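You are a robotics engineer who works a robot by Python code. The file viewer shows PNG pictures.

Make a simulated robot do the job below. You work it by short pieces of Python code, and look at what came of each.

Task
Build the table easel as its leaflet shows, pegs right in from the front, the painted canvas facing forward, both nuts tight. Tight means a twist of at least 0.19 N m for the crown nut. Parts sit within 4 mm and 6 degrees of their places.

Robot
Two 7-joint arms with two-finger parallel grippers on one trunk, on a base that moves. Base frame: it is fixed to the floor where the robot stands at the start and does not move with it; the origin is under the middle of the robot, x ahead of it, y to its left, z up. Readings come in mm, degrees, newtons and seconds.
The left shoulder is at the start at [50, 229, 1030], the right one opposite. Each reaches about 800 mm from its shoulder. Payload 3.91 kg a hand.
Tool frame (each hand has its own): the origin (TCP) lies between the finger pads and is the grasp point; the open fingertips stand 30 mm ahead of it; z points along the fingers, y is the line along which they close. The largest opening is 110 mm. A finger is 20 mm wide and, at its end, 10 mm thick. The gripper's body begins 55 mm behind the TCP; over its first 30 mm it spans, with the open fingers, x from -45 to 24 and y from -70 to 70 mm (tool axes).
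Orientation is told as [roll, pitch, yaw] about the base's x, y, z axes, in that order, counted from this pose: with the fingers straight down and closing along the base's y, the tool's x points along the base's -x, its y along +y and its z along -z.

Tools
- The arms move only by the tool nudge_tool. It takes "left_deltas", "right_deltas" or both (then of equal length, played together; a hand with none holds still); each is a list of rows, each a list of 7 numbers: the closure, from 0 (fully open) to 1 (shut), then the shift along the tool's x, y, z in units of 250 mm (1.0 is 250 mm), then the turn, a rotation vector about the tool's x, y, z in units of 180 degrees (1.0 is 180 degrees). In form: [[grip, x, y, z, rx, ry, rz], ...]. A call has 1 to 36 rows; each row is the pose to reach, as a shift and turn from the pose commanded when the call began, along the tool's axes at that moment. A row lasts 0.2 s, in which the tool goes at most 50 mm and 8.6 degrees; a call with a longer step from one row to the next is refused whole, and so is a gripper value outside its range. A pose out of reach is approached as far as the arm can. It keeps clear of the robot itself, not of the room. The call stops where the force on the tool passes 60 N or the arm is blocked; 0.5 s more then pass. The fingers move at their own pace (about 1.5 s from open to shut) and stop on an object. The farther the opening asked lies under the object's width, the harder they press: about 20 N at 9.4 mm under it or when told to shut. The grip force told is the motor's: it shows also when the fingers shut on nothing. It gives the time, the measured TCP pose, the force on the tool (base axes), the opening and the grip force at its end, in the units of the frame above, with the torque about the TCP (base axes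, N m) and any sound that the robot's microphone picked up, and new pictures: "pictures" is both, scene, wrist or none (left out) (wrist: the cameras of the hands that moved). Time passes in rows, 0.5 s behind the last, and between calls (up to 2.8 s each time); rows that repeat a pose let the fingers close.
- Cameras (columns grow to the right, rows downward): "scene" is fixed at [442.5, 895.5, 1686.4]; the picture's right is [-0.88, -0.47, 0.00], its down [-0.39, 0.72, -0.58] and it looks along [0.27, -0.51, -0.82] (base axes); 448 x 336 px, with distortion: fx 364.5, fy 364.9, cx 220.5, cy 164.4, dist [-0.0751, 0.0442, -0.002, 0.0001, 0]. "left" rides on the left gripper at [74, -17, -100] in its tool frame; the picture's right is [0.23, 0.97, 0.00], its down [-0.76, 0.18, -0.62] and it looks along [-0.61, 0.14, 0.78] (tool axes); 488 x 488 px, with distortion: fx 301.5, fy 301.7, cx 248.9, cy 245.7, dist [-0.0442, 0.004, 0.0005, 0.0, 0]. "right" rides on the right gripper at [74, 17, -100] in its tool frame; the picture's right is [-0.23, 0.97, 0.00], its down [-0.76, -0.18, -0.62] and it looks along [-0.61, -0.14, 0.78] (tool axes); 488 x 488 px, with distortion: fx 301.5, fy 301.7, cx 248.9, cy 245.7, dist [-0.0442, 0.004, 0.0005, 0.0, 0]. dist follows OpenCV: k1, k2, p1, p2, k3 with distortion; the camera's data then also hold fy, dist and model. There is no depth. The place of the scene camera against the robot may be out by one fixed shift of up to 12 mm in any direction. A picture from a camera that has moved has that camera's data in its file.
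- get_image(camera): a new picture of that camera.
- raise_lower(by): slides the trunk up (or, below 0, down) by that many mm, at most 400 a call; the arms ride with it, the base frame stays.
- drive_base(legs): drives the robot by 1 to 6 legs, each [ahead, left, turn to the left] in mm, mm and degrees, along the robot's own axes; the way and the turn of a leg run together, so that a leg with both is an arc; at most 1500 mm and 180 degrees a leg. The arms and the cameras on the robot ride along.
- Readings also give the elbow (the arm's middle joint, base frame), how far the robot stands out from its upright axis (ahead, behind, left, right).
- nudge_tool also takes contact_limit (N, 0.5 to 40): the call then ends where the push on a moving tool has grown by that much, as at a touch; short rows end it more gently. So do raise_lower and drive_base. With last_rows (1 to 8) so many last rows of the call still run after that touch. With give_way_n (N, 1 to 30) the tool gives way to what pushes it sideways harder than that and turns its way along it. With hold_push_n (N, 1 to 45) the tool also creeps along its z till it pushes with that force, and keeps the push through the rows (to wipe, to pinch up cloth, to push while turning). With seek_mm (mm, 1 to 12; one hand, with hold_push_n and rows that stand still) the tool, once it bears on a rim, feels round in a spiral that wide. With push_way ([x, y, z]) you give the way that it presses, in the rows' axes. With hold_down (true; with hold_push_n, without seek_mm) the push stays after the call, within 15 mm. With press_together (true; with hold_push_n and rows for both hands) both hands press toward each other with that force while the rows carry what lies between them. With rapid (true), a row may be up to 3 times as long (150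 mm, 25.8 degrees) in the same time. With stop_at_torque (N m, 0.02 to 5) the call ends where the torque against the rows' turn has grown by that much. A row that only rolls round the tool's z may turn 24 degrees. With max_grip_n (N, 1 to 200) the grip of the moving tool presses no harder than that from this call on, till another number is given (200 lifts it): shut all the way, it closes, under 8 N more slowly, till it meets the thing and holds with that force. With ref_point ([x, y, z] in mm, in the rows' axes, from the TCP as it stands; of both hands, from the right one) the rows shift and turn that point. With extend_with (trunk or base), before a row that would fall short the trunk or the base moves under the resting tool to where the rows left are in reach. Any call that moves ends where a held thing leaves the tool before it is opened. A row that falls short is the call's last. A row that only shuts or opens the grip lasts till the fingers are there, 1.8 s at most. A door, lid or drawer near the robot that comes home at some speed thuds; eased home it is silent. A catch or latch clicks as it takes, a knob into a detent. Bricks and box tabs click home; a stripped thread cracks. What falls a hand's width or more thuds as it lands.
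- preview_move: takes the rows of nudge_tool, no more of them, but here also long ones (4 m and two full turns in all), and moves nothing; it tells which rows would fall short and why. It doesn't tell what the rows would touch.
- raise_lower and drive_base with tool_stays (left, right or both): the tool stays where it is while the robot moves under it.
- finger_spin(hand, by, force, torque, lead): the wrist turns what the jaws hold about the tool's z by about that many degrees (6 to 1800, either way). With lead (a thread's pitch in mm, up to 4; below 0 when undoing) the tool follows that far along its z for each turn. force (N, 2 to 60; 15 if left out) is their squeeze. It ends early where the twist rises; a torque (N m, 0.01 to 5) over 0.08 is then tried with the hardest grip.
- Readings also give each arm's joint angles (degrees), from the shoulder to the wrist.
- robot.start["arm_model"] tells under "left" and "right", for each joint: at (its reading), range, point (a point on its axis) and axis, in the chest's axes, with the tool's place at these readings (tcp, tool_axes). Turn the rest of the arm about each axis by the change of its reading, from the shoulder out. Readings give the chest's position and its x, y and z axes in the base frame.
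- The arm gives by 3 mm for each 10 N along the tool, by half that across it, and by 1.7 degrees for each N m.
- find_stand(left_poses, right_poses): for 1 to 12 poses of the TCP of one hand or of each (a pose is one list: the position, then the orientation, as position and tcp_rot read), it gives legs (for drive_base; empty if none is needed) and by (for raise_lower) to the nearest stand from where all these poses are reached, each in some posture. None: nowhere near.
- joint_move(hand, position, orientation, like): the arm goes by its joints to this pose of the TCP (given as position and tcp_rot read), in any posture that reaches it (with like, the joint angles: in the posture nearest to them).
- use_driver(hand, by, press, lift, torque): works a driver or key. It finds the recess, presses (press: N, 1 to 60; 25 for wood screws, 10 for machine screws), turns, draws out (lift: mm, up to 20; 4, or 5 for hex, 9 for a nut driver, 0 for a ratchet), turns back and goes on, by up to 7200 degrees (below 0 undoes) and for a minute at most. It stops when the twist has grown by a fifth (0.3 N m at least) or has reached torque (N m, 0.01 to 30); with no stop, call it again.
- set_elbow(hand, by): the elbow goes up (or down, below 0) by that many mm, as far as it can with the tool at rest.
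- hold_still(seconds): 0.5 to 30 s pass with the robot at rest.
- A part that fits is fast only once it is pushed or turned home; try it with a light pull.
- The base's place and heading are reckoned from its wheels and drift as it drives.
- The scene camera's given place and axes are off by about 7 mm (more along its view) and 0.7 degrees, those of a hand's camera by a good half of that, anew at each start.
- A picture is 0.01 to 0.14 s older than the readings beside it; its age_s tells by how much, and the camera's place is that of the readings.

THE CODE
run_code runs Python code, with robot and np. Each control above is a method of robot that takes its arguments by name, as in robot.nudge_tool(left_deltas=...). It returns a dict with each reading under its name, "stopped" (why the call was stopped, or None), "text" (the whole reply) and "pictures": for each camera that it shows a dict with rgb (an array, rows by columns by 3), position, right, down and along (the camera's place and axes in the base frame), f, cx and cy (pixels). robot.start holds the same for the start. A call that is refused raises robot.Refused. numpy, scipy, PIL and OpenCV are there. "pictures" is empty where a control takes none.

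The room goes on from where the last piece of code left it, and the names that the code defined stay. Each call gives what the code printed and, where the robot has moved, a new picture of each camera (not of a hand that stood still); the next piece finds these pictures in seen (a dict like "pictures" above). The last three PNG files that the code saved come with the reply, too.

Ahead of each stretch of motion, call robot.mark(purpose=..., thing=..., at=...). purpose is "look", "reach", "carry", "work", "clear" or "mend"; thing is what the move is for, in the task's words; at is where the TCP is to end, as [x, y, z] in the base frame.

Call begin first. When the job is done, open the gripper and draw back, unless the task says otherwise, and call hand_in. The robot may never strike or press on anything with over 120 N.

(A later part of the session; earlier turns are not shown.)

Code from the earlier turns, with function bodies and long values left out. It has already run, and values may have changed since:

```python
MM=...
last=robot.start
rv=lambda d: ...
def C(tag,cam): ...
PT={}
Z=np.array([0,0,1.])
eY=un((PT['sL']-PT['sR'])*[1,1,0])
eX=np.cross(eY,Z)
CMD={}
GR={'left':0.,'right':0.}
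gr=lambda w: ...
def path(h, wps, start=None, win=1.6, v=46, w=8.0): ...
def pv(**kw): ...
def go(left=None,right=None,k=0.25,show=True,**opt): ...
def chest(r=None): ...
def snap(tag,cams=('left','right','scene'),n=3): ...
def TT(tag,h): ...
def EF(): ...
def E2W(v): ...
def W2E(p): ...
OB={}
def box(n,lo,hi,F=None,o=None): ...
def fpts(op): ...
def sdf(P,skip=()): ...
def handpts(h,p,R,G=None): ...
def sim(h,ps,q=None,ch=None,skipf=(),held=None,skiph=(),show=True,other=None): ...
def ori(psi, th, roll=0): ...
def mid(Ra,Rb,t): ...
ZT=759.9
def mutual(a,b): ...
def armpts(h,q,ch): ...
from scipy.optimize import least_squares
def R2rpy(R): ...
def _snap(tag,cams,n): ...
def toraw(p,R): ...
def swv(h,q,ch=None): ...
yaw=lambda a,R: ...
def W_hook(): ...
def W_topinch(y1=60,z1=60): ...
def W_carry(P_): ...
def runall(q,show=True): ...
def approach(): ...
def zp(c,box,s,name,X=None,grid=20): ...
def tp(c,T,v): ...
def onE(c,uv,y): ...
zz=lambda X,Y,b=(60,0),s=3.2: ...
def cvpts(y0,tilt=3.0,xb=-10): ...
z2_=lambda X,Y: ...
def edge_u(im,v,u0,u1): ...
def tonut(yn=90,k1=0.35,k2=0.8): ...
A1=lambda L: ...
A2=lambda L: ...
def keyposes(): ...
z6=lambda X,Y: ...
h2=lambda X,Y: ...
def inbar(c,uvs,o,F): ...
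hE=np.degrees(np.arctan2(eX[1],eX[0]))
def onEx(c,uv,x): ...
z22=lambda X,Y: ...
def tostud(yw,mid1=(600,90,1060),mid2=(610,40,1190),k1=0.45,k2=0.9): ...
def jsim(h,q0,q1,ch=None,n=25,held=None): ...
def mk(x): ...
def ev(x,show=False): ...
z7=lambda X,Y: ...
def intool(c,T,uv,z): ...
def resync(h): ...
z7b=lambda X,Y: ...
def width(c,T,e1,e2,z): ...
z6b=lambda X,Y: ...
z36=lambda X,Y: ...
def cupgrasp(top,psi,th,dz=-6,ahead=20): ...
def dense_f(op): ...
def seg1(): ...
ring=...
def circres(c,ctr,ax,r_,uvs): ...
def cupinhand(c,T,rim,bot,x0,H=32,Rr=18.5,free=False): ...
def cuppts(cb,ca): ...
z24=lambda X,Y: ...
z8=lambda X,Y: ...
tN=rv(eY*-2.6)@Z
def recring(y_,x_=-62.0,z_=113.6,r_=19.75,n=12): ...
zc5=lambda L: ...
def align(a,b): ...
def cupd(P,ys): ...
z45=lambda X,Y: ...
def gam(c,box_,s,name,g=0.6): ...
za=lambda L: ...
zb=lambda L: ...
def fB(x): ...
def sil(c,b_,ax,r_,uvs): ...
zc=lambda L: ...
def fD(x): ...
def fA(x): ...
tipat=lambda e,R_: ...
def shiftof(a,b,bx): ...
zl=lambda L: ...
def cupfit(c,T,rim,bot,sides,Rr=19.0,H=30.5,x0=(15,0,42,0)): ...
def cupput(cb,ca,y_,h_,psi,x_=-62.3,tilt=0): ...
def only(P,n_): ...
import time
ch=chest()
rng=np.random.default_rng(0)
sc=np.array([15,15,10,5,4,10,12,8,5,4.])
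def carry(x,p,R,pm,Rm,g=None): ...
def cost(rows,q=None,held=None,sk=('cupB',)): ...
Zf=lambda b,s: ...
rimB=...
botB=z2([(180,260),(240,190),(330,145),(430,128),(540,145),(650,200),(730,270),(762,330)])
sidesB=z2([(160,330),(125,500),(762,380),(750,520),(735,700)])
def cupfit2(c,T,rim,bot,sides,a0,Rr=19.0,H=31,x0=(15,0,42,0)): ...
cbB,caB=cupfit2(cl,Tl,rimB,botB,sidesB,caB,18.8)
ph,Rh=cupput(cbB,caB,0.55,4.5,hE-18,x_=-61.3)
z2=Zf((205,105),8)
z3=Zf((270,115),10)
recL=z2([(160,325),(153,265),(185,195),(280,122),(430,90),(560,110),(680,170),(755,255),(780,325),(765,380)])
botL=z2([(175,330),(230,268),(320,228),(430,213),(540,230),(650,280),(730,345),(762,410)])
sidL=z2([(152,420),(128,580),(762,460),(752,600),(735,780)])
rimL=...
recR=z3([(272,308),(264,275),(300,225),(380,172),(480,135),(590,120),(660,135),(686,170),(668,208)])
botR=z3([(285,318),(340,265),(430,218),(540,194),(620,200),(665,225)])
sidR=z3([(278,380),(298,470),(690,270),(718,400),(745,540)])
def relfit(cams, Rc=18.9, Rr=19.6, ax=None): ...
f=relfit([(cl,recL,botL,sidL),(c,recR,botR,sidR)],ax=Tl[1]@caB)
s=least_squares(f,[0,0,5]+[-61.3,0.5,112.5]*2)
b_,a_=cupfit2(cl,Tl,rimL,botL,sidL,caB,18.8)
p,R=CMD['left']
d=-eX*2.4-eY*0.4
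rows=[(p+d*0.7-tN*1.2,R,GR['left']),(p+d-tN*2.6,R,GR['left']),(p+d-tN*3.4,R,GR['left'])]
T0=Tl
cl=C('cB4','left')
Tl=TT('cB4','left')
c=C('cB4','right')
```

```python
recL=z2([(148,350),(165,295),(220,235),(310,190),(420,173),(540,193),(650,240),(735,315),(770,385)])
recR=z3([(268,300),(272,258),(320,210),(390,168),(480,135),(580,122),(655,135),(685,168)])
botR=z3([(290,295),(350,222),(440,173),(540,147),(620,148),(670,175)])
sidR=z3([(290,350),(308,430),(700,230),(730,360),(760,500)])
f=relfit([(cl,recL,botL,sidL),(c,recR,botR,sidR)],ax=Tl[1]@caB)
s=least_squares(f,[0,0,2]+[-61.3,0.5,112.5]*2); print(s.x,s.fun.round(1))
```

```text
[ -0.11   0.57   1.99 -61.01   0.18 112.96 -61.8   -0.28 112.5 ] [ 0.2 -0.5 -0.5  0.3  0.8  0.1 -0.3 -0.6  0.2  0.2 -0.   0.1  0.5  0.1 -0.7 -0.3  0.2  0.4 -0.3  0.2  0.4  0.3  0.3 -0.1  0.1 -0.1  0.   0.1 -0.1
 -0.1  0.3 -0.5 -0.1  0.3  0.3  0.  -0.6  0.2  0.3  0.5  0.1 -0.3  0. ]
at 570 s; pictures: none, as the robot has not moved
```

```python
resync('left'); p,R=CMD['left']
d=-eY*0.5+eX*0.1
rows=[(p+d-tN*h_,R,GR['left']) for h_ in (0.8,2.2,4,6,8,9.5,10.8,12)]
T0=Tl
r=go(left=rows,contact_limit=3)
o=snap('cB5',n=3); cl=C('cB5','left'); Tl=TT('cB5','left'); c=C('cB5','right')
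print('moved',EF().T@(Tl[0]+Tl[1]@cbB-T0[0]-T0[1]@cbB))
gam(cl,(205,105,325,240),8,'b.png',0.8)
gam(c,(230,105,370,190),8,'c.png',0.8)
```

```text
t 572.0 stopped: stopped in row 8 (left hand): the force on the tool changed by as much as was asked; the commanded pose now lies on the row's line, as far along as the tool got
left p [650.16 218.94 910.1 ] rpy [  1.2  -36.5  -13.51] | -cmd [ 0.25 -1.33  1.54] [-0.03, 0.0, -0.02] fk-cmd [ 0.21 -0.41  2.2 ] 
   F [-0.5, -0.1, 0.4] T [-0.01, -0.02, 0.01] open 36.7 gf 8.7 q [83.6, 21.3, -108.4, 114.1, 42.5, -90.0, 116.3] elb [687.6, 488.7, 1152.0]
   left joints allow a turn about the tool's z of: [310.0, -130.0]
   chest position: [232.3, 368.1, 1191.3]
   stopped in row 8 (left hand): the force on the tool changed by as much as was asked; the commanded pose now lies on the row's line, as far along as the tool got
moved [  0.56  -0.89 -10.39]
at 572 s; pictures: scene, left, b.png, c.png
```

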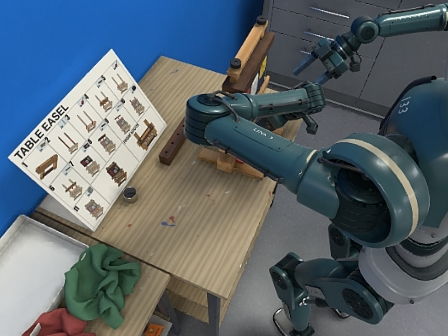

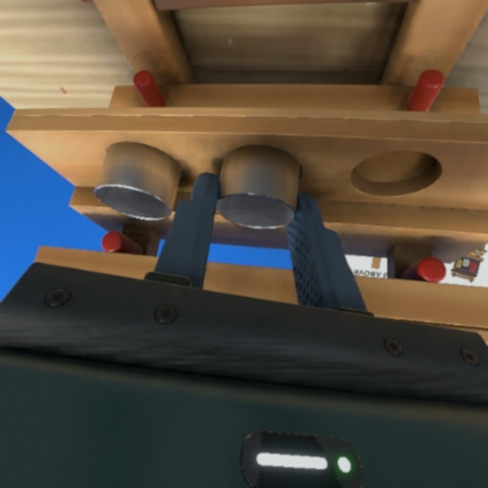

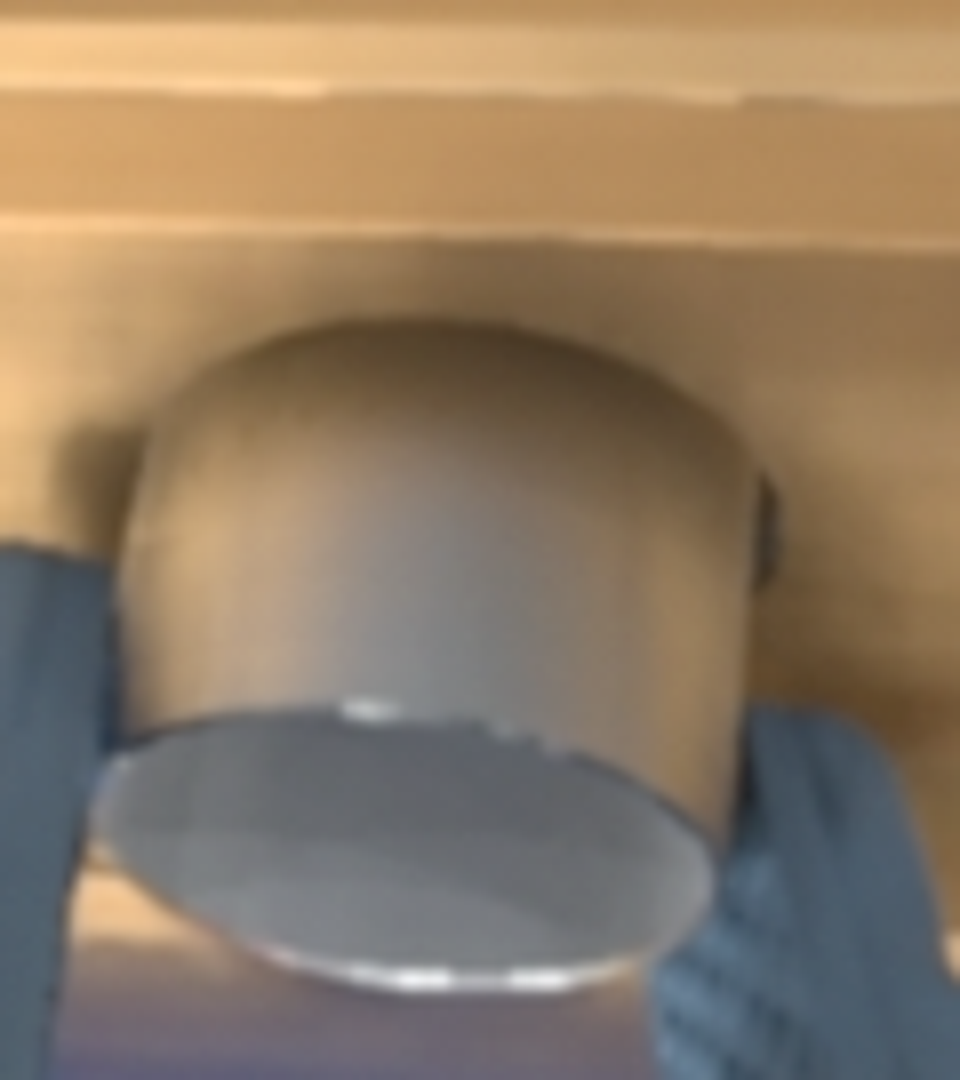

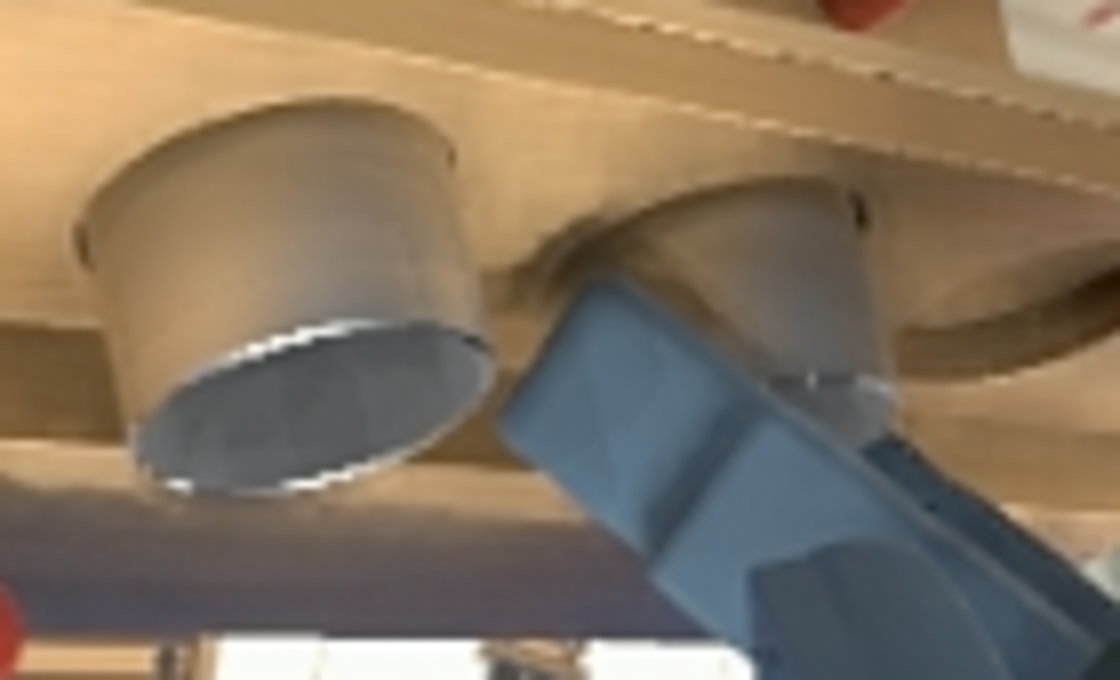

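```python
circ=lambda x_,y_,z_,r_=6:[E2W((x_,y_+r_*np.cos(t),z_+r_*np.sin(t))) for t in np.linspace(0,6.28,8,endpoint=False)]
gam(cl,(385,230,465,295),12,'a.png',0.7)
gam(cl,(90,210,170,275),12,'b.png',0.7)
c0=C('pB1','left'); zp(c0,(375,145,488,265),8,'c.png',ring(PT['cupC'],19)+ring(PT['cupC']-Z*31,19))
```

```text
at 572 s; pictures: a.png, b.png, c.png
```

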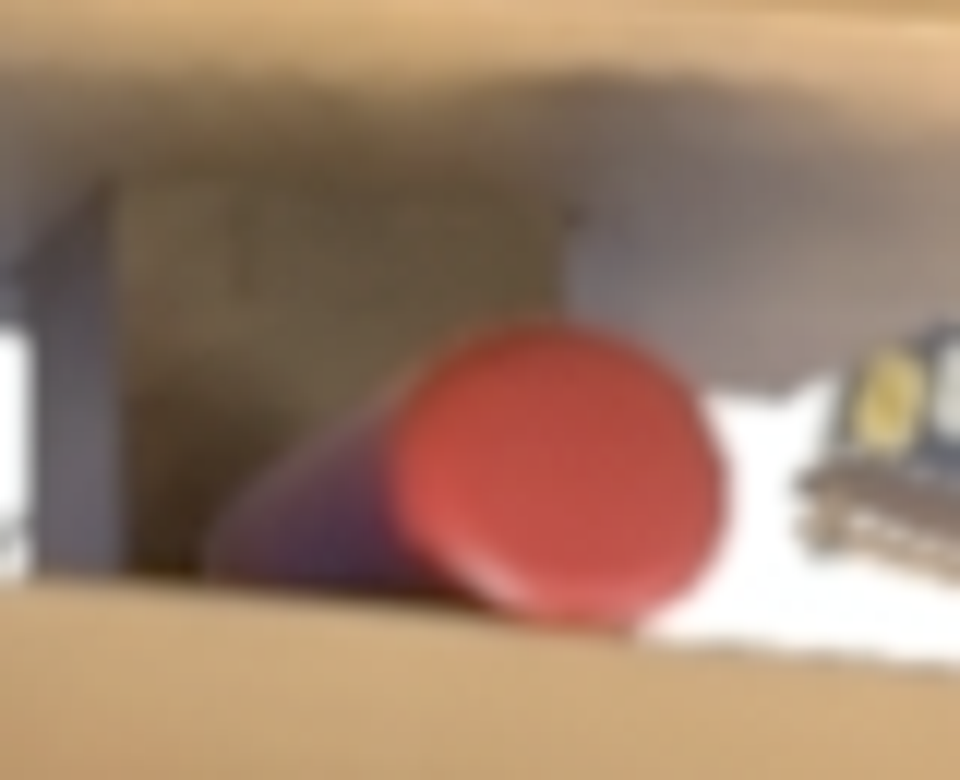

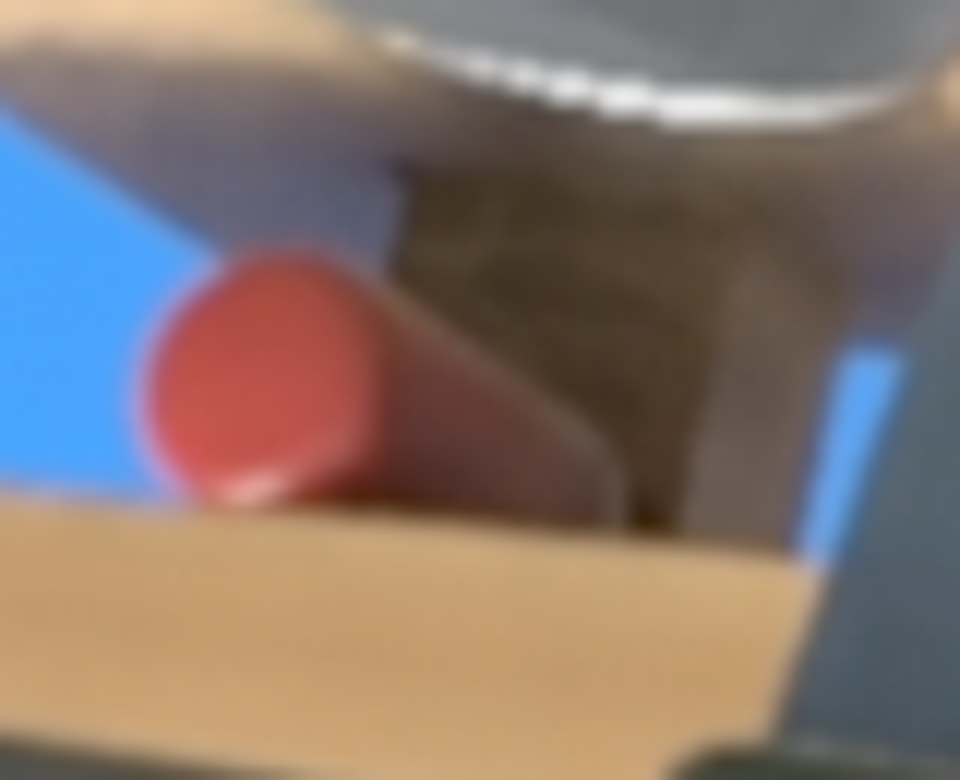

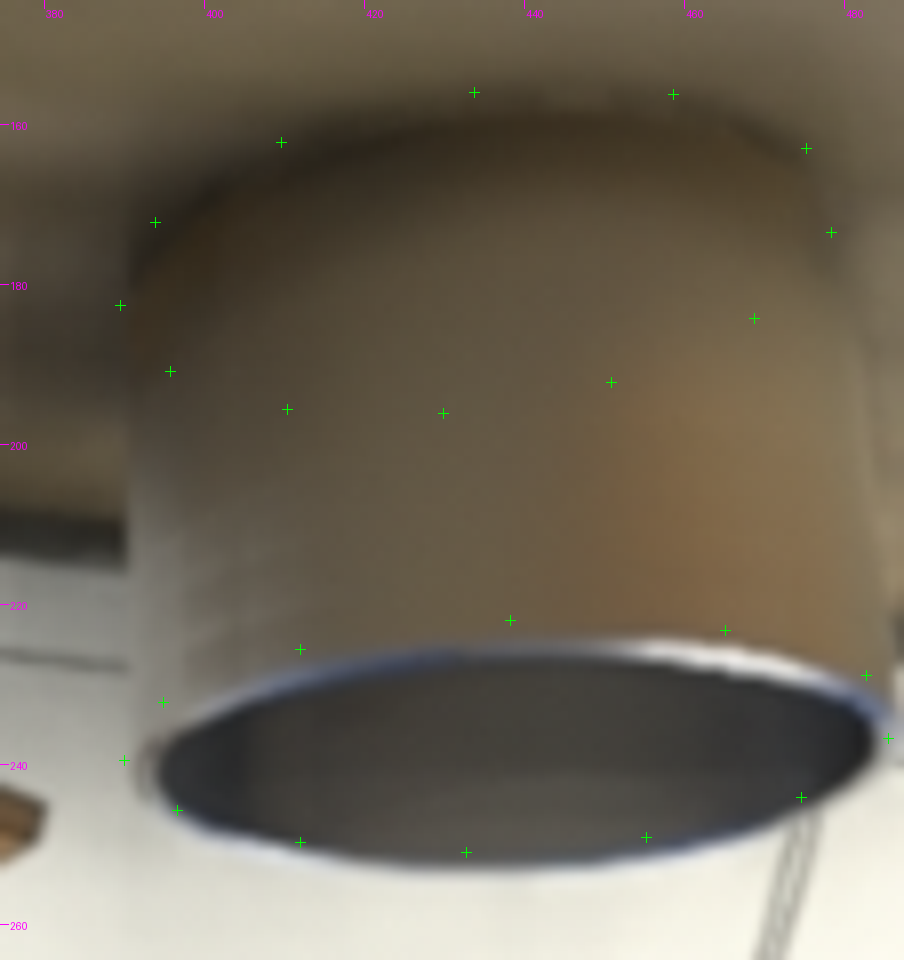

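```python
za=Zf((385,230),12); zb=Zf((90,210),12)
xf=-10.9
for nm,z_,edges,face,base in (('L',za,[(122,450),(566,280)],[(392,480),(440,360),(550,322),(670,365),(727,490),(690,590),(560,628),(450,580)],[(207,560),(230,505)]),('R',zb,[(690,490),(400,220)],[(140,400),(185,295),(290,248),(370,300),(388,390),(340,475),(200,495)],[(628,510),(610,450)])):
    e=[onEx(cl,uv,xf) for uv in z_(edges)]; yc=(e[0][1]+e[1][1])/2
    def f(x): return np.r_[circres(cl,E2W((x[0],yc,x[1])),eX,x[2],z_(face)),(x[2]-6.3)/1]
    s=least_squares(f,[-35,147.5,6.3]); print(nm,e,'yc',yc,'face',s.x,s.fun.round(1))
    def f2(x): return circres(cl,E2W((x[0],yc,s.x[1]+0.3)),eX,s.x[2],z_(base))
    s2=least_squares(f2,[-11]); print('   head base x',s2.x,s2.fun)
for n_ in('upR','upL','pegL','pegL2','pegR2'):
    c_,F_,h_=OB[n_]; print(n_,W2E(c_).round(1),h_.round(1))
```

```text
L [array([-10.9,  78.6, 143.4]), array([-10.9,  99.9, 132.9])] yc 89.25 face [-33.91 148.5    6.75] [-0.4  0.3  0.2 -0.4  0.  -0.   0.2 -0.1  0.5]
   head base x [-11.6] [-0.27  0.44]
R [array([-10.9, -77.2, 146.4]), array([-10.9, -98.5, 132.1])] yc -87.85 face [-35.18 148.3    6.66] [-0.1 -0.2 -0.2  0.4 -0.1 -0.5  0.3  0.4]
   head base x [-9.87] [-0.16  0.29]
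upR [  0. -90. 195.] [  8.  11. 175.]
upL [ -0.  90. 195.] [  8.  11. 175.]
pegL [-4.5 90.  67.5] [42.5  7.  34.5]
pegL2 [  2.5  90.  150. ] [35.5  7.   7. ]
pegR2 [  2.5 -90.  150. ] [35.5  7.   7. ]
at 572 s; pictures: none, as the robot has not moved
```

```python
box('cupBon',(-81,-19,104),(-43,20,136))
resync('left'); p,R=CMD['left']
PT['cupC']=np.array([907.8,551.7,ZT+32])
pC,RC=cupgrasp(PT['cupC'],-8,35,dz=-7)
p1=p-R[:,2]*30+tN*4
def reach(x):
    return [(p,R,gr(45),-0.1),(p1,R,gr(45),0.4),(E2W(x[5:8]),ori(x[8],x[9]),gr(50),0.85),(E2W(x[0:3]),ori(x[3],x[4]),gr(54),0.9),(pC-RC[:,2]*50+Z*8,RC,gr(54),0.9),(pC-RC[:,2]*20,RC,gr(54),0.4),(pC,RC,gr(54),0.2)]
def cost(rows,q=None,held=None,sk=('cupC','cupBon','trayShelf','trayBar','table','ledgeOn','cupA')):
    s_=sim('left',rows,q=q,skipf=sk,held=held,skiph=sk+('table',),show=False)
    L=sum(np.linalg.norm(a[0]-b[0]) for a,b in zip(rows,rows[1:]))
    mg=min(np.minimum(x-MM['left']['rng'][:,0],MM['left']['rng'][:,1]-x).min() for x,e in s_['tr'])
    am=min(sdf(armpts('left',x,ch))[0] for x,e in s_['tr'][4:])
    fm=min(sdf(handpts('left',r_[0],r_[1],fpts(50)),('cupC','table','leaf'))[0] for r_ in rows[4:])
    return s_['err']*2+3*max(0,7-mg)+max(0,50-am)+max(0,33-s_['hand'][0])+max(0,18-fm)+L/30+len(rows)*0.5,s_
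ch=chest()
x=np.array([34,300,125,-25,26,-112,145,190,-27,10.])
best,s_=cost(path('left',reach(x),start=(p,R,gr(45)))); print(best)
t0=time.time()
while time.time()-t0<30:
    x2=x+sc*rng.normal(size=10)*(rng.random(10)<0.4)
    c2,s2=cost(path('left',reach(x2),start=(p,R,gr(45))))
    if c2<best: best,x,s_=c2,x2,s2
print(best,x)
rows=[(p,R,gr(45))]*2+path('left',reach(x),start=(p,R,gr(45)))
rows+=[(pC,RC,gr(44)),(pC,RC,gr(37)),(pC,RC,gr(31)),(pC,RC,gr(31)),(pC,RC,gr(31))]
s_=sim('left',rows,skipf=('cupC','cupBon','trayShelf'))
for r_,(q_,e_) in zip(rows,s_['tr']):
    P=handpts('left',r_[0],r_[1],dense_f(110*(1-r_[2])))
    print(W2E(r_[0]).round(),R2rpy(r_[1]).round(),q_.round(),round(110*(1-r_[2])),sdf(armpts('left',q_,ch))[:2],sdf(P,('cupC','cupBon'))[:2],cupd(P,[-62,0.5]))
pv(left=rows);
```

```text
35.88654959610824
28.785320724066732 [ 43.26 253.87 118.87 -29.92  23.51 -98.63 155.21 176.01 -31.19  11.32]
left 28 rows err 0.0 margin 7 (j4 row 9) arm (24.2, 'darkOn', 19, 0) hand (33.0, 'lip', 3, 11) fing (0.9, 'trayBar', 10, 0) held None qend [75, 69, -115, 88, 38, -32, 79]
[-72.   2. 151.] [  1. -36. -14.] [  84.   21. -108.  114.   42.  -90.  116.] 45 (24.2, 'darkOn') (0.9, 'trayBar') 3.1
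[-72.   2. 151.] [  1. -36. -14.] [  84.   21. -108.  114.   42.  -90.  116.] 45 (24.2, 'darkOn') (0.9, 'trayBar') 3.1
[-74.   3. 154.] [  1. -36. -14.] [  84.   21. -108.  115.   43.  -91.  117.] 45 (25.2, 'darkOn') (5.4, 'trayBar') 2.9
[-82.   5. 166.] [  1. -36. -14.] [  85.   21. -107.  117.   44.  -93.  117.] 45 (29.3, 'darkOn') (11.3, 'ledgeOn') 4.0
[-88.  17. 176.] [  1. -35. -15.] [  86.   23. -106.  120.   47.  -93.  116.] 46 (40.0, 'darkOn') (16.8, 'ledgeOn') 9.2
[-91.  45. 178.] [  2. -30. -18.] [  87.   29. -106.  125.   50.  -90.  112.] 47 (56.2, 'darkOn') (19.8, 'ledgeOn') 15.1
[-93.  76. 177.] [  2. -25. -22.] [  88.   36. -106.  130.   54.  -86.  106.] 48 (69.2, 'darkOn') (22.0, 'ledgeOn') 29.7
[-96. 107. 177.] [  1. -19. -26.] [  89.   44. -106.  134.   58.  -82.   98.] 49 (79.0, 'darkOn') (24.5, 'ledgeOn') 58.5
[-96. 138. 176.] [  1. -14. -29.] [  90.   51. -107.  136.   63.  -78.   89.] 50 (83.1, 'darkOn') (31.9, 'ledgeOn') 89.3
[-82. 165. 169.] [  0. -13. -31.] [  90.   59. -108.  137.   63.  -75.   81.] 51 (87.7, 'darkOn') (25.2, 'trayShelf') 111.1
[-53. 187. 157.] [  0. -15. -31.] [  89.   66. -110.  135.   59.  -71.   74.] 52 (98.7, 'darkOn') (24.0, 'trayShelf') 129.3
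[-21. 209. 145.] [  0. -18. -31.] [  88.   72. -112.  132.   55.  -65.   68.] 53 (116.7, 'canvas') (30.1, 'ledgeOn') 151.6
[ 10. 231. 132.] [  0. -21. -30.] [  87.   76. -113.  129.   53.  -59.   63.] 54 (138.9, 'canvas') (52.0, 'ledgeOn') 178.1
[ 42. 251. 121.] [  0. -23. -29.] [  86.   80. -114.  124.   51.  -53.   59.] 54 (161.8, 'canvas') (73.6, 'ledgeOn') 206.8
[ 76. 270. 112.] [  0. -26. -25.] [  84.   81. -114.  119.   48.  -49.   60.] 54 (178.3, 'canvas') (80.3, 'table') 233.7
[111. 287. 104.] [  1. -29. -19.] [  83.   80. -114.  113.   45.  -46.   65.] 54 (192.0, 'canvas') (72.9, 'table') 261.4
[146. 304.  97.] [  0. -32. -13.] [  82.   79. -114.  107.   42.  -42.   70.] 54 (201.9, 'ledgeOn') (65.8, 'table') 290.4
[173. 316.  87.] [  0. -35.  -9.] [  80.   77. -114.  101.   40.  -40.   75.] 54 (205.2, 'ledgeOn') (56.3, 'table') 313.1
[186. 317.  72.] [ -0. -35.  -8.] [  78.   74. -114.   96.   39.  -37.   77.] 54 (202.3, 'ledgeOn') (41.9, 'table') 320.6
[193. 315.  59.] [ -0. -35.  -8.] [  77.   72. -115.   93.   38.  -35.   78.] 54 (197.4, 'table') (28.4, 'table') 323.6
[198. 314.  50.] [ -0. -35.  -8.] [  76.   70. -115.   90.   38.  -34.   79.] 54 (188.9, 'table') (19.6, 'table') 325.9
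[203. 313.  44.] [ -0. -35.  -8.] [  75.   69. -115.   88.   38.  -33.   79.] 54 (182.8, 'cupC') (13.4, 'table') 327.8
[204. 312.  41.] [ -0. -35.  -8.] [  75.   69. -115.   88.   38.  -32.   79.] 54 (180.1, 'cupC') (11.1, 'table') 328.5
[204. 312.  41.] [  0. -35.  -8.] [  75.   69. -115.   88.   38.  -32.   79.] 44 (180.1, 'cupC') (11.1, 'table') 333.0
[204. 312.  41.] [  0. -35.  -8.] [  75.   69. -115.   88.   38.  -32.   79.] 37 (180.1, 'cupC') (11.1, 'table') 336.2
[204. 312.  41.] [  0. -35.  -8.] [  75.   69. -115.   88.   38.  -32.   79.] 31 (180.1, 'cupC') (11.1, 'table') 338.9
[204. 312.  41.] [  0. -35.  -8.] [  75.   69. -115.   88.   38.  -32.   79.] 31 (180.1, 'cupC') (11.1, 'table') 338.9
[204. 312.  41.] [  0. -35.  -8.] [  75.   69. -115.   88.   38.  -32.   79.] 31 (180.1, 'cupC') (11.1, 'table') 338.9
28 rows: every row is in reach
at 572 s; pictures: scene
```

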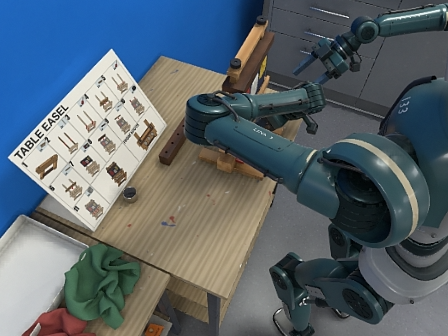

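```python
x[5]=-104; x[6]=160; x[1]=262; x[9]=10
rows=[(p,R,gr(44))]*3+path('left',reach(x),start=(p,R,gr(45)))
rows+=[(pC,RC,gr(46)),(pC,RC,gr(38)),(pC,RC,gr(31)),(pC,RC,gr(31)),(pC,RC,gr(31))]
s_=sim('left',rows,skipf=('cupC','cupBon','trayShelf')); t_=pv(left=rows)['text']
assert s_['err']<1 and 'every row' in t_
robot.mark(purpose='reach',thing='cup',at=toraw(pC,RC)[0])
r=go(left=rows)
o=snap('cC1',n=3); cl=C('cC1','left'); Tl=TT('cC1','left'); c=C('cC1','right')
gam(cl,(195,125,315,245),8,'b.png',0.7)
gam(c,(130,60,480,300),3,'c.png',0.8)
```

```text
left 29 rows err 0.0 margin 7 (j4 row 10) arm (24.2, 'darkOn', 19, 0) hand (33.1, 'canvas', 42, 0) fing (1.0, 'trayBar', 10, 0) held None qend [75, 69, -115, 88, 38, -32, 79]
29 rows: every row is in reach
t 578.7 stopped: None
left p [893.33 553.8  802.1 ] rpy [ -0.   -34.9   -8.01] | -cmd [-3.11  0.5   0.82] [0.01, 0.1, -0.01] fk-cmd [-3.19  0.15  0.64] 
   F [0.2, 0.5, 0.9] T [-0.02, 0.02, -0.04] open 36.6 gf 11.3 q [72.3, 69.1, -112.1, 88.1, 37.5, -33.2, 78.7] elb [623.4, 736.6, 1146.6]
   left joints allow a turn about the tool's z of: [270.0, -100.0]
   chest position: [231.8, 368.3, 1192.9]
at 579 s; pictures: scene, left, b.png, c.png
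```

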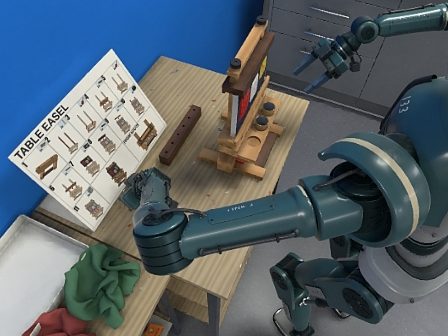

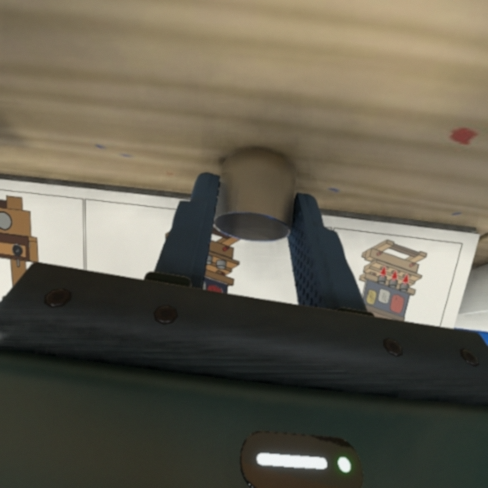

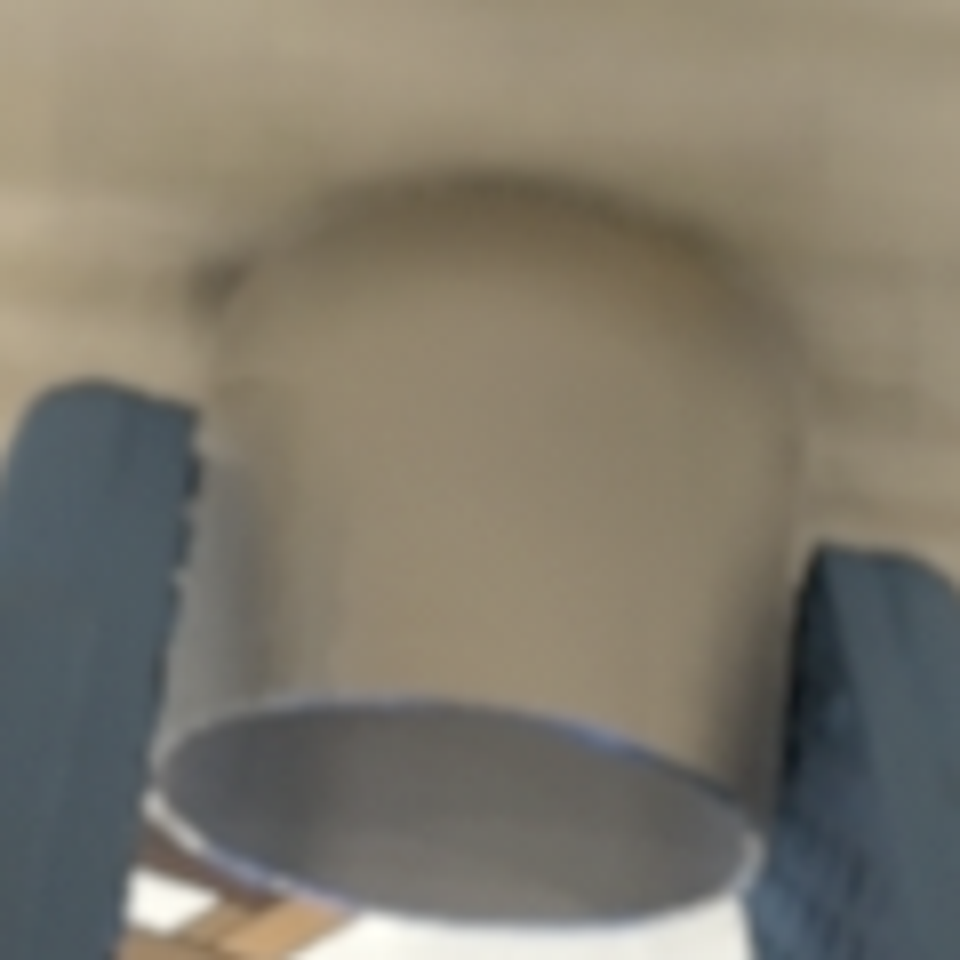

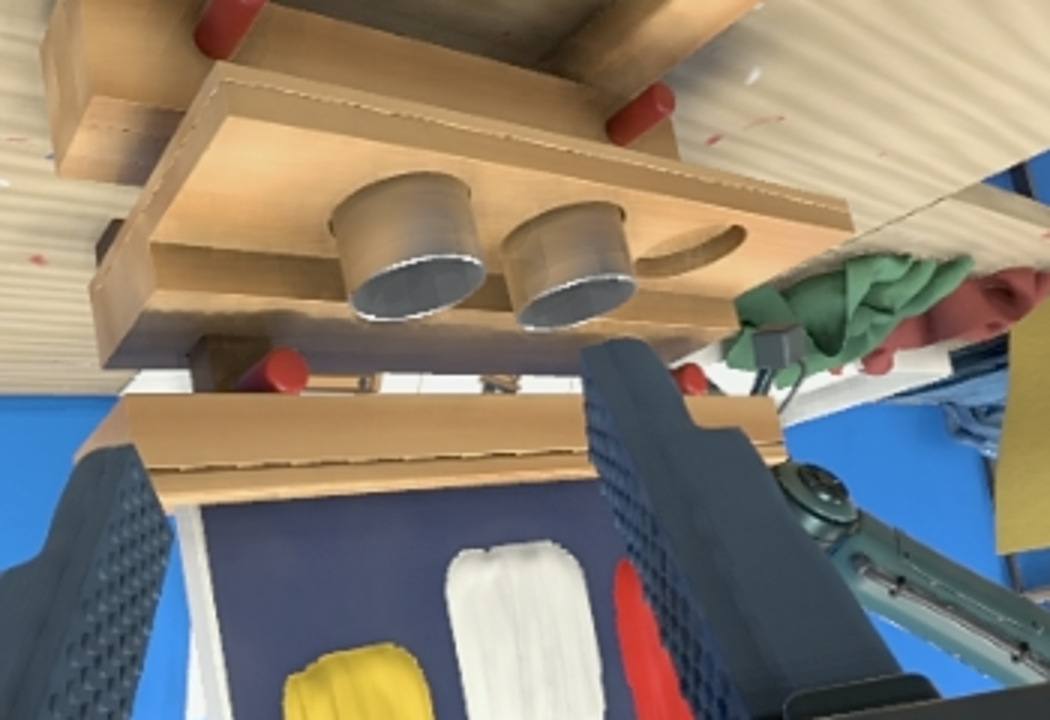

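```python
z2=Zf((195,125),8)
rim=z2([(143,790),(175,738),(260,705),(390,694),(520,708),(630,742),(720,790),(766,850),(745,890),(670,918),(560,928),(430,920),(300,895),(200,855)])
bot=z2([(235,290),(290,225),(390,180),(490,168),(600,188),(700,235),(780,305)])
sid=z2([(200,420),(170,640),(803,420),(795,560),(780,780)])
cbC,caC=cupfit2(cl,Tl,rim,bot,sid,Tl[1].T@Z,18.85)
print('top in tool',cbC+31*caC)
del OB['cupC']
resync('left'); p,R=CMD['left']
ph,Rh=cupput(cbC,caC,62.4,11,hE-15,x_=-62.0)
pf,Rf=cupput(cbC,caC,62.4,-8.5,hE-15,x_=-61.8)
P=handpts('left',pf,Rf,dense_f(45)); print({n_:only(P,n_) for n_ in('trayBar','ledgeOn','trayShelf','lip','pegL2')},cupd(P,[0.5]),W2E(pf))
def carry(x):
    return [(p+Z*28-eX*10,R,None,0.3),(E2W(x[0:3]),ori(x[3],x[4]),None,0.9),(E2W(x[5:8]),ori(x[8],x[9]),None,0.9),(ph+Z*8+eY*12-eX*10,mid(ori(x[8],x[9]),Rh,0.85),None,0.7),(ph,Rh,None,0.2)]
held=cuppts(cbC-caC*3,caC)
def cost(rows):
    s_=sim('left',rows,skipf=('table','ledgeOn','cupBon'),show=False)
    L=sum(np.linalg.norm(a[0]-b[0]) for a,b in zip(rows,rows[1:]))
    mg=min(np.minimum(x-MM['left']['rng'][:,0],MM['left']['rng'][:,1]-x).min() for x,e in s_['tr'])
    hd=min(sdf(handpts('left',r_[0],r_[1],held),('table',))[0] for r_ in rows[3:-4])
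    return s_['err']*2+3*max(0,7-mg)+max(0,50-s_['arm'][0])+max(0,36-s_['hand'][0])+max(0,20-s_['fing'][0])+2*max(0,14-hd)+L/30+len(rows)*0.5,s_
ch=chest(); x=np.array([43,262,125,-28,24,-104,160,190,-30,10.])
best,s_=cost(path('left',carry(x))); print(best)
t0=time.time()
while time.time()-t0<30:
    x2=x+sc*rng.normal(size=10)*(rng.random(10)<0.4)
    c2,s2=cost(path('left',carry(x2)))
    if c2<best: best,x,s_=c2,x2,s2
print(best,x)
rows=path('left',carry(x)); rows+=[rows[-1]]
s_=sim('left',rows)
for r_,(q_,e_) in zip(rows,s_['tr']):
    print(W2E(r_[0]).round(),R2rpy(r_[1]).round(),q_.round(),sdf(armpts('left',q_,ch))[:2],sdf(handpts('left',r_[0],r_[1]))[:2],sdf(handpts('left',r_[0],r_[1],dense_f(37)))[:2],sdf(handpts('left',r_[0],r_[1],held))[:2])
pv(left=rows);
```

```text
[11.72  0.01 42.19  0.11  1.39] 1.4 E [215.57 309.46   0.67]
top in tool [-6.09  0.01 16.82]
{'trayBar': 6.9, 'ledgeOn': 20.8, 'trayShelf': -1.3, 'lip': 35.2, 'pegL2': 17.9} 9.8 [-77.42  66.18 144.89]
42.446064819348436
35.258814795935464 [ 30.71 251.7  125.58 -33.06  23.52 -98.02 167.94 218.95 -12.63   8.21]
left 21 rows err 0.0 margin 6 (j4 row 11) arm (63.9, 'darkOn', 15, 19) hand (36.0, 'canvas', 135, 10) fing (12.0, 'ledgeOn', 10, 19) held None qend [86, 29, -111, 127, 41, -95, 123]
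[200. 313.  46.] [  0. -35.  -8.] [  73.   70. -112.   89.   38.  -34.   78.] (185.3, 'table') (71.2, 'table') (15.9, 'table') (1.9, 'table')
[196. 313.  57.] [  0. -35.  -8.] [  74.   71. -112.   92.   39.  -35.   77.] (196.0, 'table') (82.3, 'table') (27.0, 'table') (13.0, 'table')
[184. 310.  70.] [  0. -34.  -9.] [  76.   73. -112.   96.   40.  -37.   75.] (197.3, 'ledgeOn') (96.2, 'table') (39.6, 'table') (25.4, 'table')
[155. 299.  83.] [  1. -32. -14.] [  78.   76. -112.  103.   42.  -40.   70.] (193.9, 'ledgeOn') (113.2, 'table') (51.7, 'table') (36.9, 'table')
[119. 285.  95.] [  1. -30. -20.] [  80.   79. -113.  110.   44.  -44.   65.] (191.4, 'ledgeOn') (103.9, 'ledgeOn') (63.9, 'table') (48.1, 'table')
[ 82. 271. 108.] [  1. -27. -25.] [  82.   80. -113.  117.   47.  -47.   60.] (181.4, 'canvas') (77.3, 'ledgeOn') (76.2, 'table') (59.3, 'table')
[ 46. 257. 121.] [  0. -25. -30.] [  83.   81. -112.  123.   50.  -51.   57.] (170.6, 'canvas') (61.6, 'ledgeOn') (87.2, 'ledgeOn') (71.2, 'table')
[ 14. 241. 138.] [ -0. -22. -30.] [  85.   79. -111.  129.   53.  -58.   60.] (151.2, 'canvas') (46.9, 'lip') (68.8, 'ledgeOn') (83.8, 'ledgeOn')
[-15. 222. 159.] [ -1. -18. -26.] [  87.   75. -109.  133.   57.  -67.   69.] (127.7, 'canvas') (41.6, 'canvas') (48.3, 'ledgeOn') (60.5, 'ledgeOn')
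[-45. 203. 180.] [ -1. -15. -21.] [  90.   69. -106.  136.   63.  -75.   79.] (108.0, 'darkOn') (40.0, 'canvas') (31.5, 'ledgeOn') (41.1, 'ledgeOn')
[-74. 184. 201.] [ -0. -11. -16.] [  92.   63. -103.  138.   71.  -81.   90.] (98.3, 'darkOn') (36.0, 'canvas') (35.1, 'ledgeOn') (33.7, 'ledgeOn')
[-93. 165. 213.] [  0. -10. -13.] [  93.   56. -101.  138.   74.  -84.   99.] (96.4, 'darkOn') (40.1, 'canvas') (48.3, 'ledgeOn') (38.3, 'ledgeOn')
[-96. 145. 207.] [  0. -15. -12.] [  92.   50. -102.  137.   69.  -86.  106.] (93.5, 'darkOn') (40.9, 'canvas') (41.1, 'ledgeOn') (33.2, 'ledgeOn')
[-93. 125. 197.] [  0. -20. -12.] [  90.   45. -104.  136.   61.  -88.  111.] (90.3, 'darkOn') (40.7, 'canvas') (30.4, 'ledgeOn') (28.1, 'ledgeOn')
[-91. 105. 187.] [  1. -26. -11.] [  89.   39. -106.  134.   54.  -90.  116.] (84.1, 'darkOn') (40.1, 'canvas') (25.5, 'ledgeOn') (21.4, 'trayShelf')
[-89.  87. 177.] [  1. -31. -11.] [  87.   34. -108.  131.   48.  -92.  120.] (75.8, 'darkOn') (44.3, 'canvas') (21.6, 'ledgeOn') (14.2, 'trayShelf')
[-86.  76. 171.] [  1. -34. -11.] [  86.   31. -110.  129.   44.  -94.  122.] (70.1, 'darkOn') (45.5, 'canvas') (17.9, 'ledgeOn') (9.8, 'trayShelf')
[-83.  71. 168.] [  1. -36. -10.] [  86.   30. -110.  128.   43.  -94.  123.] (67.1, 'darkOn') (44.1, 'canvas') (14.4, 'ledgeOn') (7.4, 'trayShelf')
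[-80.  68. 165.] [  1. -37. -10.] [  86.   30. -111.  127.   41.  -95.  123.] (64.7, 'darkOn') (42.7, 'canvas') (12.1, 'ledgeOn') (4.9, 'trayShelf')
[-79.  66. 164.] [  1. -38. -10.] [  86.   29. -111.  127.   41.  -95.  123.] (63.9, 'darkOn') (42.2, 'canvas') (11.4, 'ledgeOn') (4.0, 'trayShelf')
[-79.  66. 164.] [  1. -38. -10.] [  86.   29. -111.  127.   41.  -95.  123.] (63.9, 'darkOn') (42.2, 'canvas') (11.4, 'ledgeOn') (4.0, 'trayShelf')
21 rows: every row is in reach
at 579 s; pictures: scene
```

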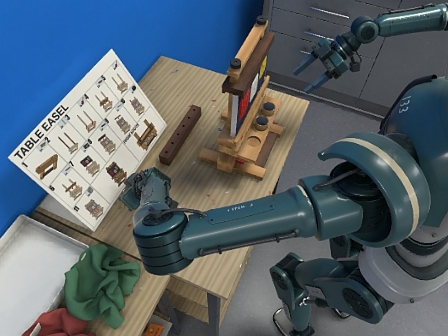

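```python
x[5]=-104; x[7]=208; x[8]=-18
rows=path('left',carry(x)); rows+=[rows[-1]]
s_=sim('left',rows); t_=pv(left=rows)['text']
assert s_['err']<1 and 'every row' in t_ and s_['hand'][0]>33
robot.mark(purpose='carry',thing='cup',at=toraw(pf,Rf)[0])
r=go(left=rows)
o=snap('cC2',n=3); cl=C('cC2','left'); Tl=TT('cC2','left'); c=C('cC2','right')
print('cup bottom',W2E(Tl[0]+Tl[1]@cbC))
gam(cl,(205,105,325,250),7,'b.png',0.8)
gam(c,(315,120,415,195),10,'c.png',0.8)
```

```text
left 21 rows err 0.0 margin 5 (j4 row 11) arm (64.3, 'darkOn', 15, 19) hand (40.6, 'canvas', 135, 10) fing (12.0, 'ledgeOn', 10, 19) held None qend [85, 30, -111, 127, 40, -95, 123]
21 rows: every row is in reach
t 583.1 stopped: None
left p [639.78 282.91 923.4 ] rpy [  0.5  -37.4  -10.01] | -cmd [ 2.23  0.54 -0.87] [-0.23, 0.22, 0.01] fk-cmd [ 2.84  1.51 -0.83] 
   F [-0.0, -0.1, 0.4] T [0.01, 0.02, -0.01] open 36.6 gf 11.5 q [87.2, 29.6, -112.2, 127.3, 41.6, -93.4, 123.4] elb [693.8, 532.4, 1169.0]
   left joints allow a turn about the tool's z of: [320.0, -130.0]
   chest position: [232.3, 369.3, 1189.0]
cup bottom [-60.66  62.61 122.99]
at 583 s; pictures: scene, left, b.png, c.png
```

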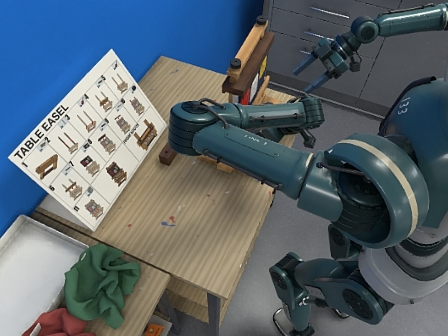

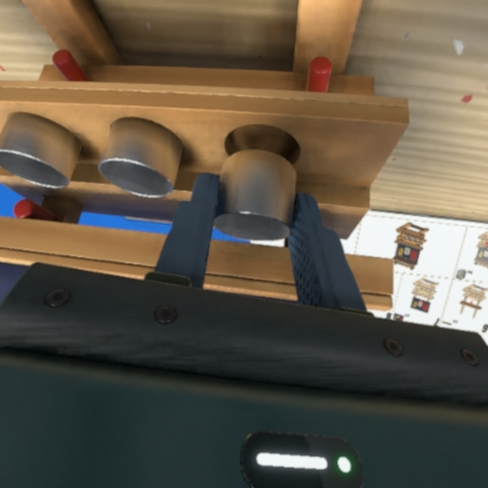

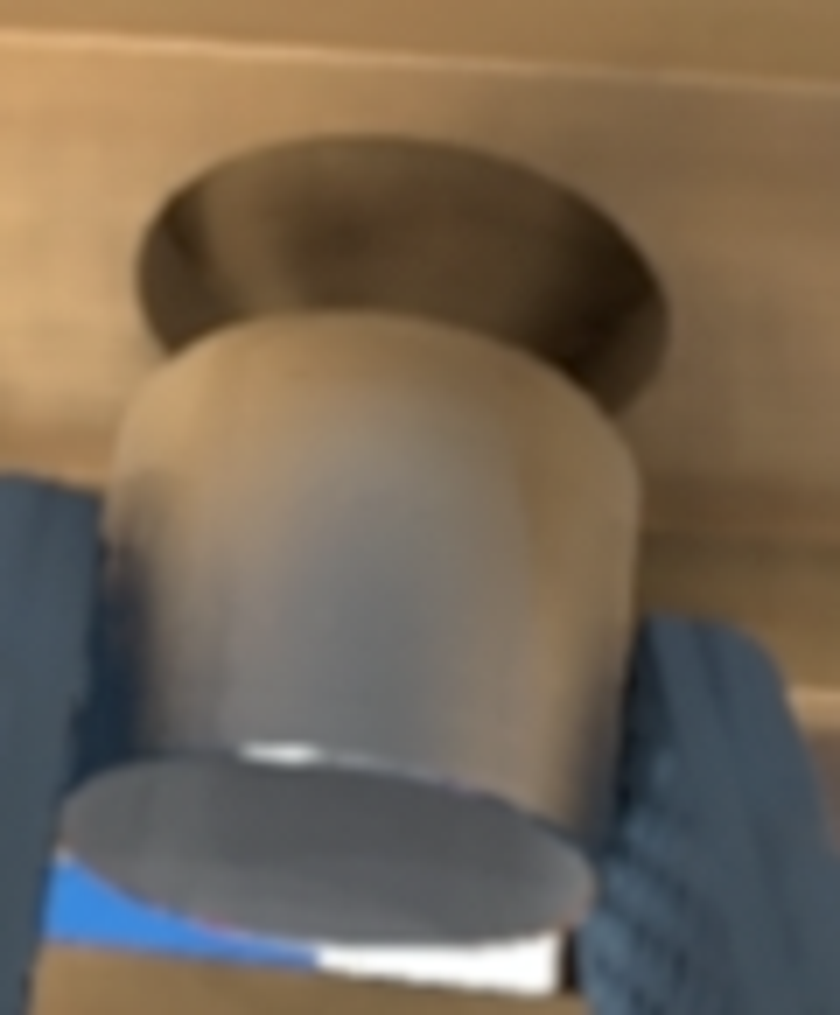

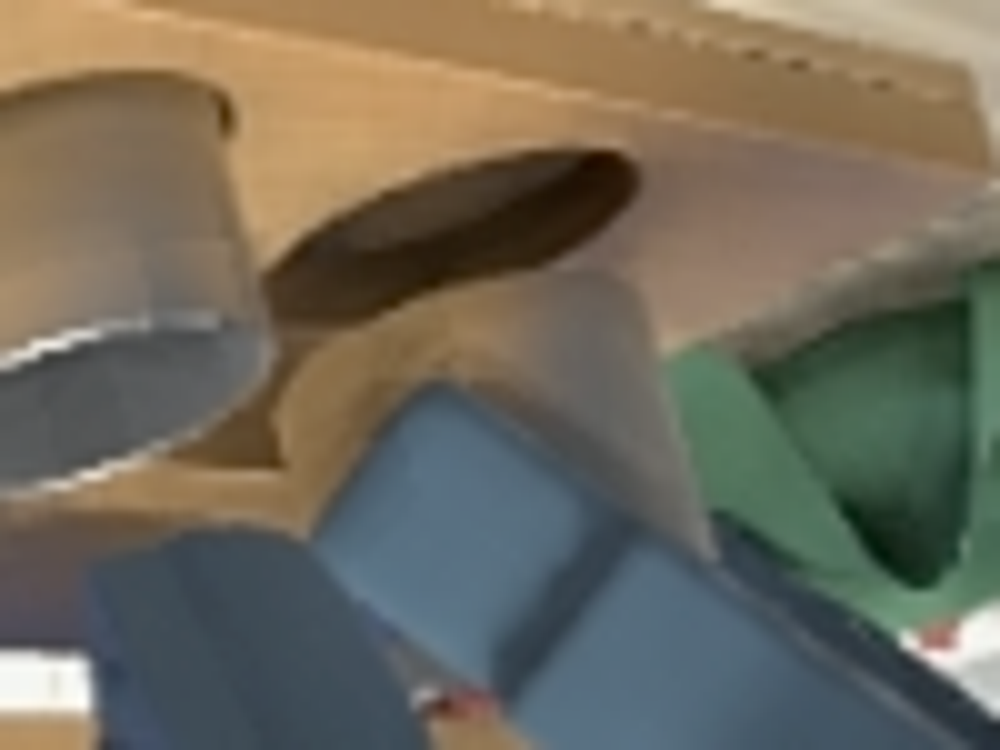

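```python
z2=Zf((205,105),7); z3=Zf((315,120),10)
recL=z2([(165,352),(135,270),(160,205),(240,153),(360,131),(480,150),(590,200),(655,270),(670,330),(645,388),(620,412)])
botL=z2([(125,415),(180,355),(260,318),(350,308),(460,325),(550,368),(615,425),(640,475)])
sidL=z2([(110,480),(640,540),(630,660),(608,820)])
rimL=z2([(55,830),(80,785),(160,755),(280,745),(400,762),(500,790),(580,840),(600,890),(570,928),(480,948),(370,945),(250,930),(150,900),(80,865)])
recR=z3([(270,285),(320,235),(410,190),(510,155),(590,145),(635,165),(638,195),(580,243)])
botR=z3([(280,395),(330,340),(420,297),(510,272),(590,268),(630,285)])
sidR=z3([(277,430),(290,490),(660,360),(690,470),(712,555)])
b_,a_=cupfit2(cl,Tl,rimL,botL,sidL,caC,18.85); print(Tl[1]@a_,tN)
f=relfit([(cl,recL,botL,sidL),(c,recR,botR,sidR)],ax=Tl[1]@a_)
s=least_squares(f,[0,0,10]+[-61.3,62.5,112.5]*2); print(s.x,s.fun.round(1))
```

```text
[11.39 -0.02 40.21  0.44 -0.42] 1.1 E [-61.57  62.8  124.76]
[-0.03 -0.    1.  ] [-0.05 -0.    1.  ]
[  2.71  -0.06  11.1  -63.33  62.75 113.4  -61.37  63.01 112.18] [-0.1 -0.2  0.1  0.   0.2 -0.2 -0.1 -0.1  0.1 -0.1 -0.1  0.3 -0.9  0.1  0.6  0.5 -0.5 -0.8 -0.   0.5  0.5  0.8 -0.1  0.6 -0.5 -0.4 -0.5 -0.1  0.3
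 -0.3 -0.2 -0.7 -0.4  0.3  0.4  0.4  0.1 -0.5  0.2  0.4  0.1  0.3  0.3 -0.2]
at 583 s; pictures: none, as the robot has not moved
```

```python
cbC,caC=b_,a_
resync('left'); p,R=CMD['left']
R2=rv(-eY*0.7)@R; b0=p+R@cbC; d=-eX*2.1
rows=[(b0+d*f_-tN*h_-R2@cbC,R2,GR['left']) for f_,h_ in ((0.6,3.5),(1,6.8),(1,8.3))]
T0=Tl
r=go(left=rows)
o=snap('cC3',n=3); cl=C('cC3','left'); Tl=TT('cC3','left'); c=C('cC3','right')
print('moved',EF().T@(Tl[0]+Tl[1]@cbC-T0[0]-T0[1]@cbC))
gam(cl,(205,105,325,250),7,'b.png',0.8)
gam(c,(315,120,415,195),10,'c.png',0.8)
```

```text
t 584.0 stopped: None
left p [637.06 281.85 915.1 ] rpy [  1.2  -38.   -10.61] | -cmd [-0.84 -1.34  0.16] [0.34, -0.04, -0.09] fk-cmd [ 0.2  -0.01 -0.29] 
   F [-0.1, 0.1, -0.2] T [-0.01, 0.0, -0.01] open 36.6 gf 11.6 q [86.0, 28.5, -113.2, 126.6, 39.9, -94.0, 124.3] elb [689.2, 529.2, 1163.4]
   left joints allow a turn about the tool's z of: [320.0, -130.0]
   chest position: [232.2, 369.3, 1189.0]
moved [-1.33 -0.11 -8.63]
at 584 s; pictures: scene, left, b.png, c.png
```

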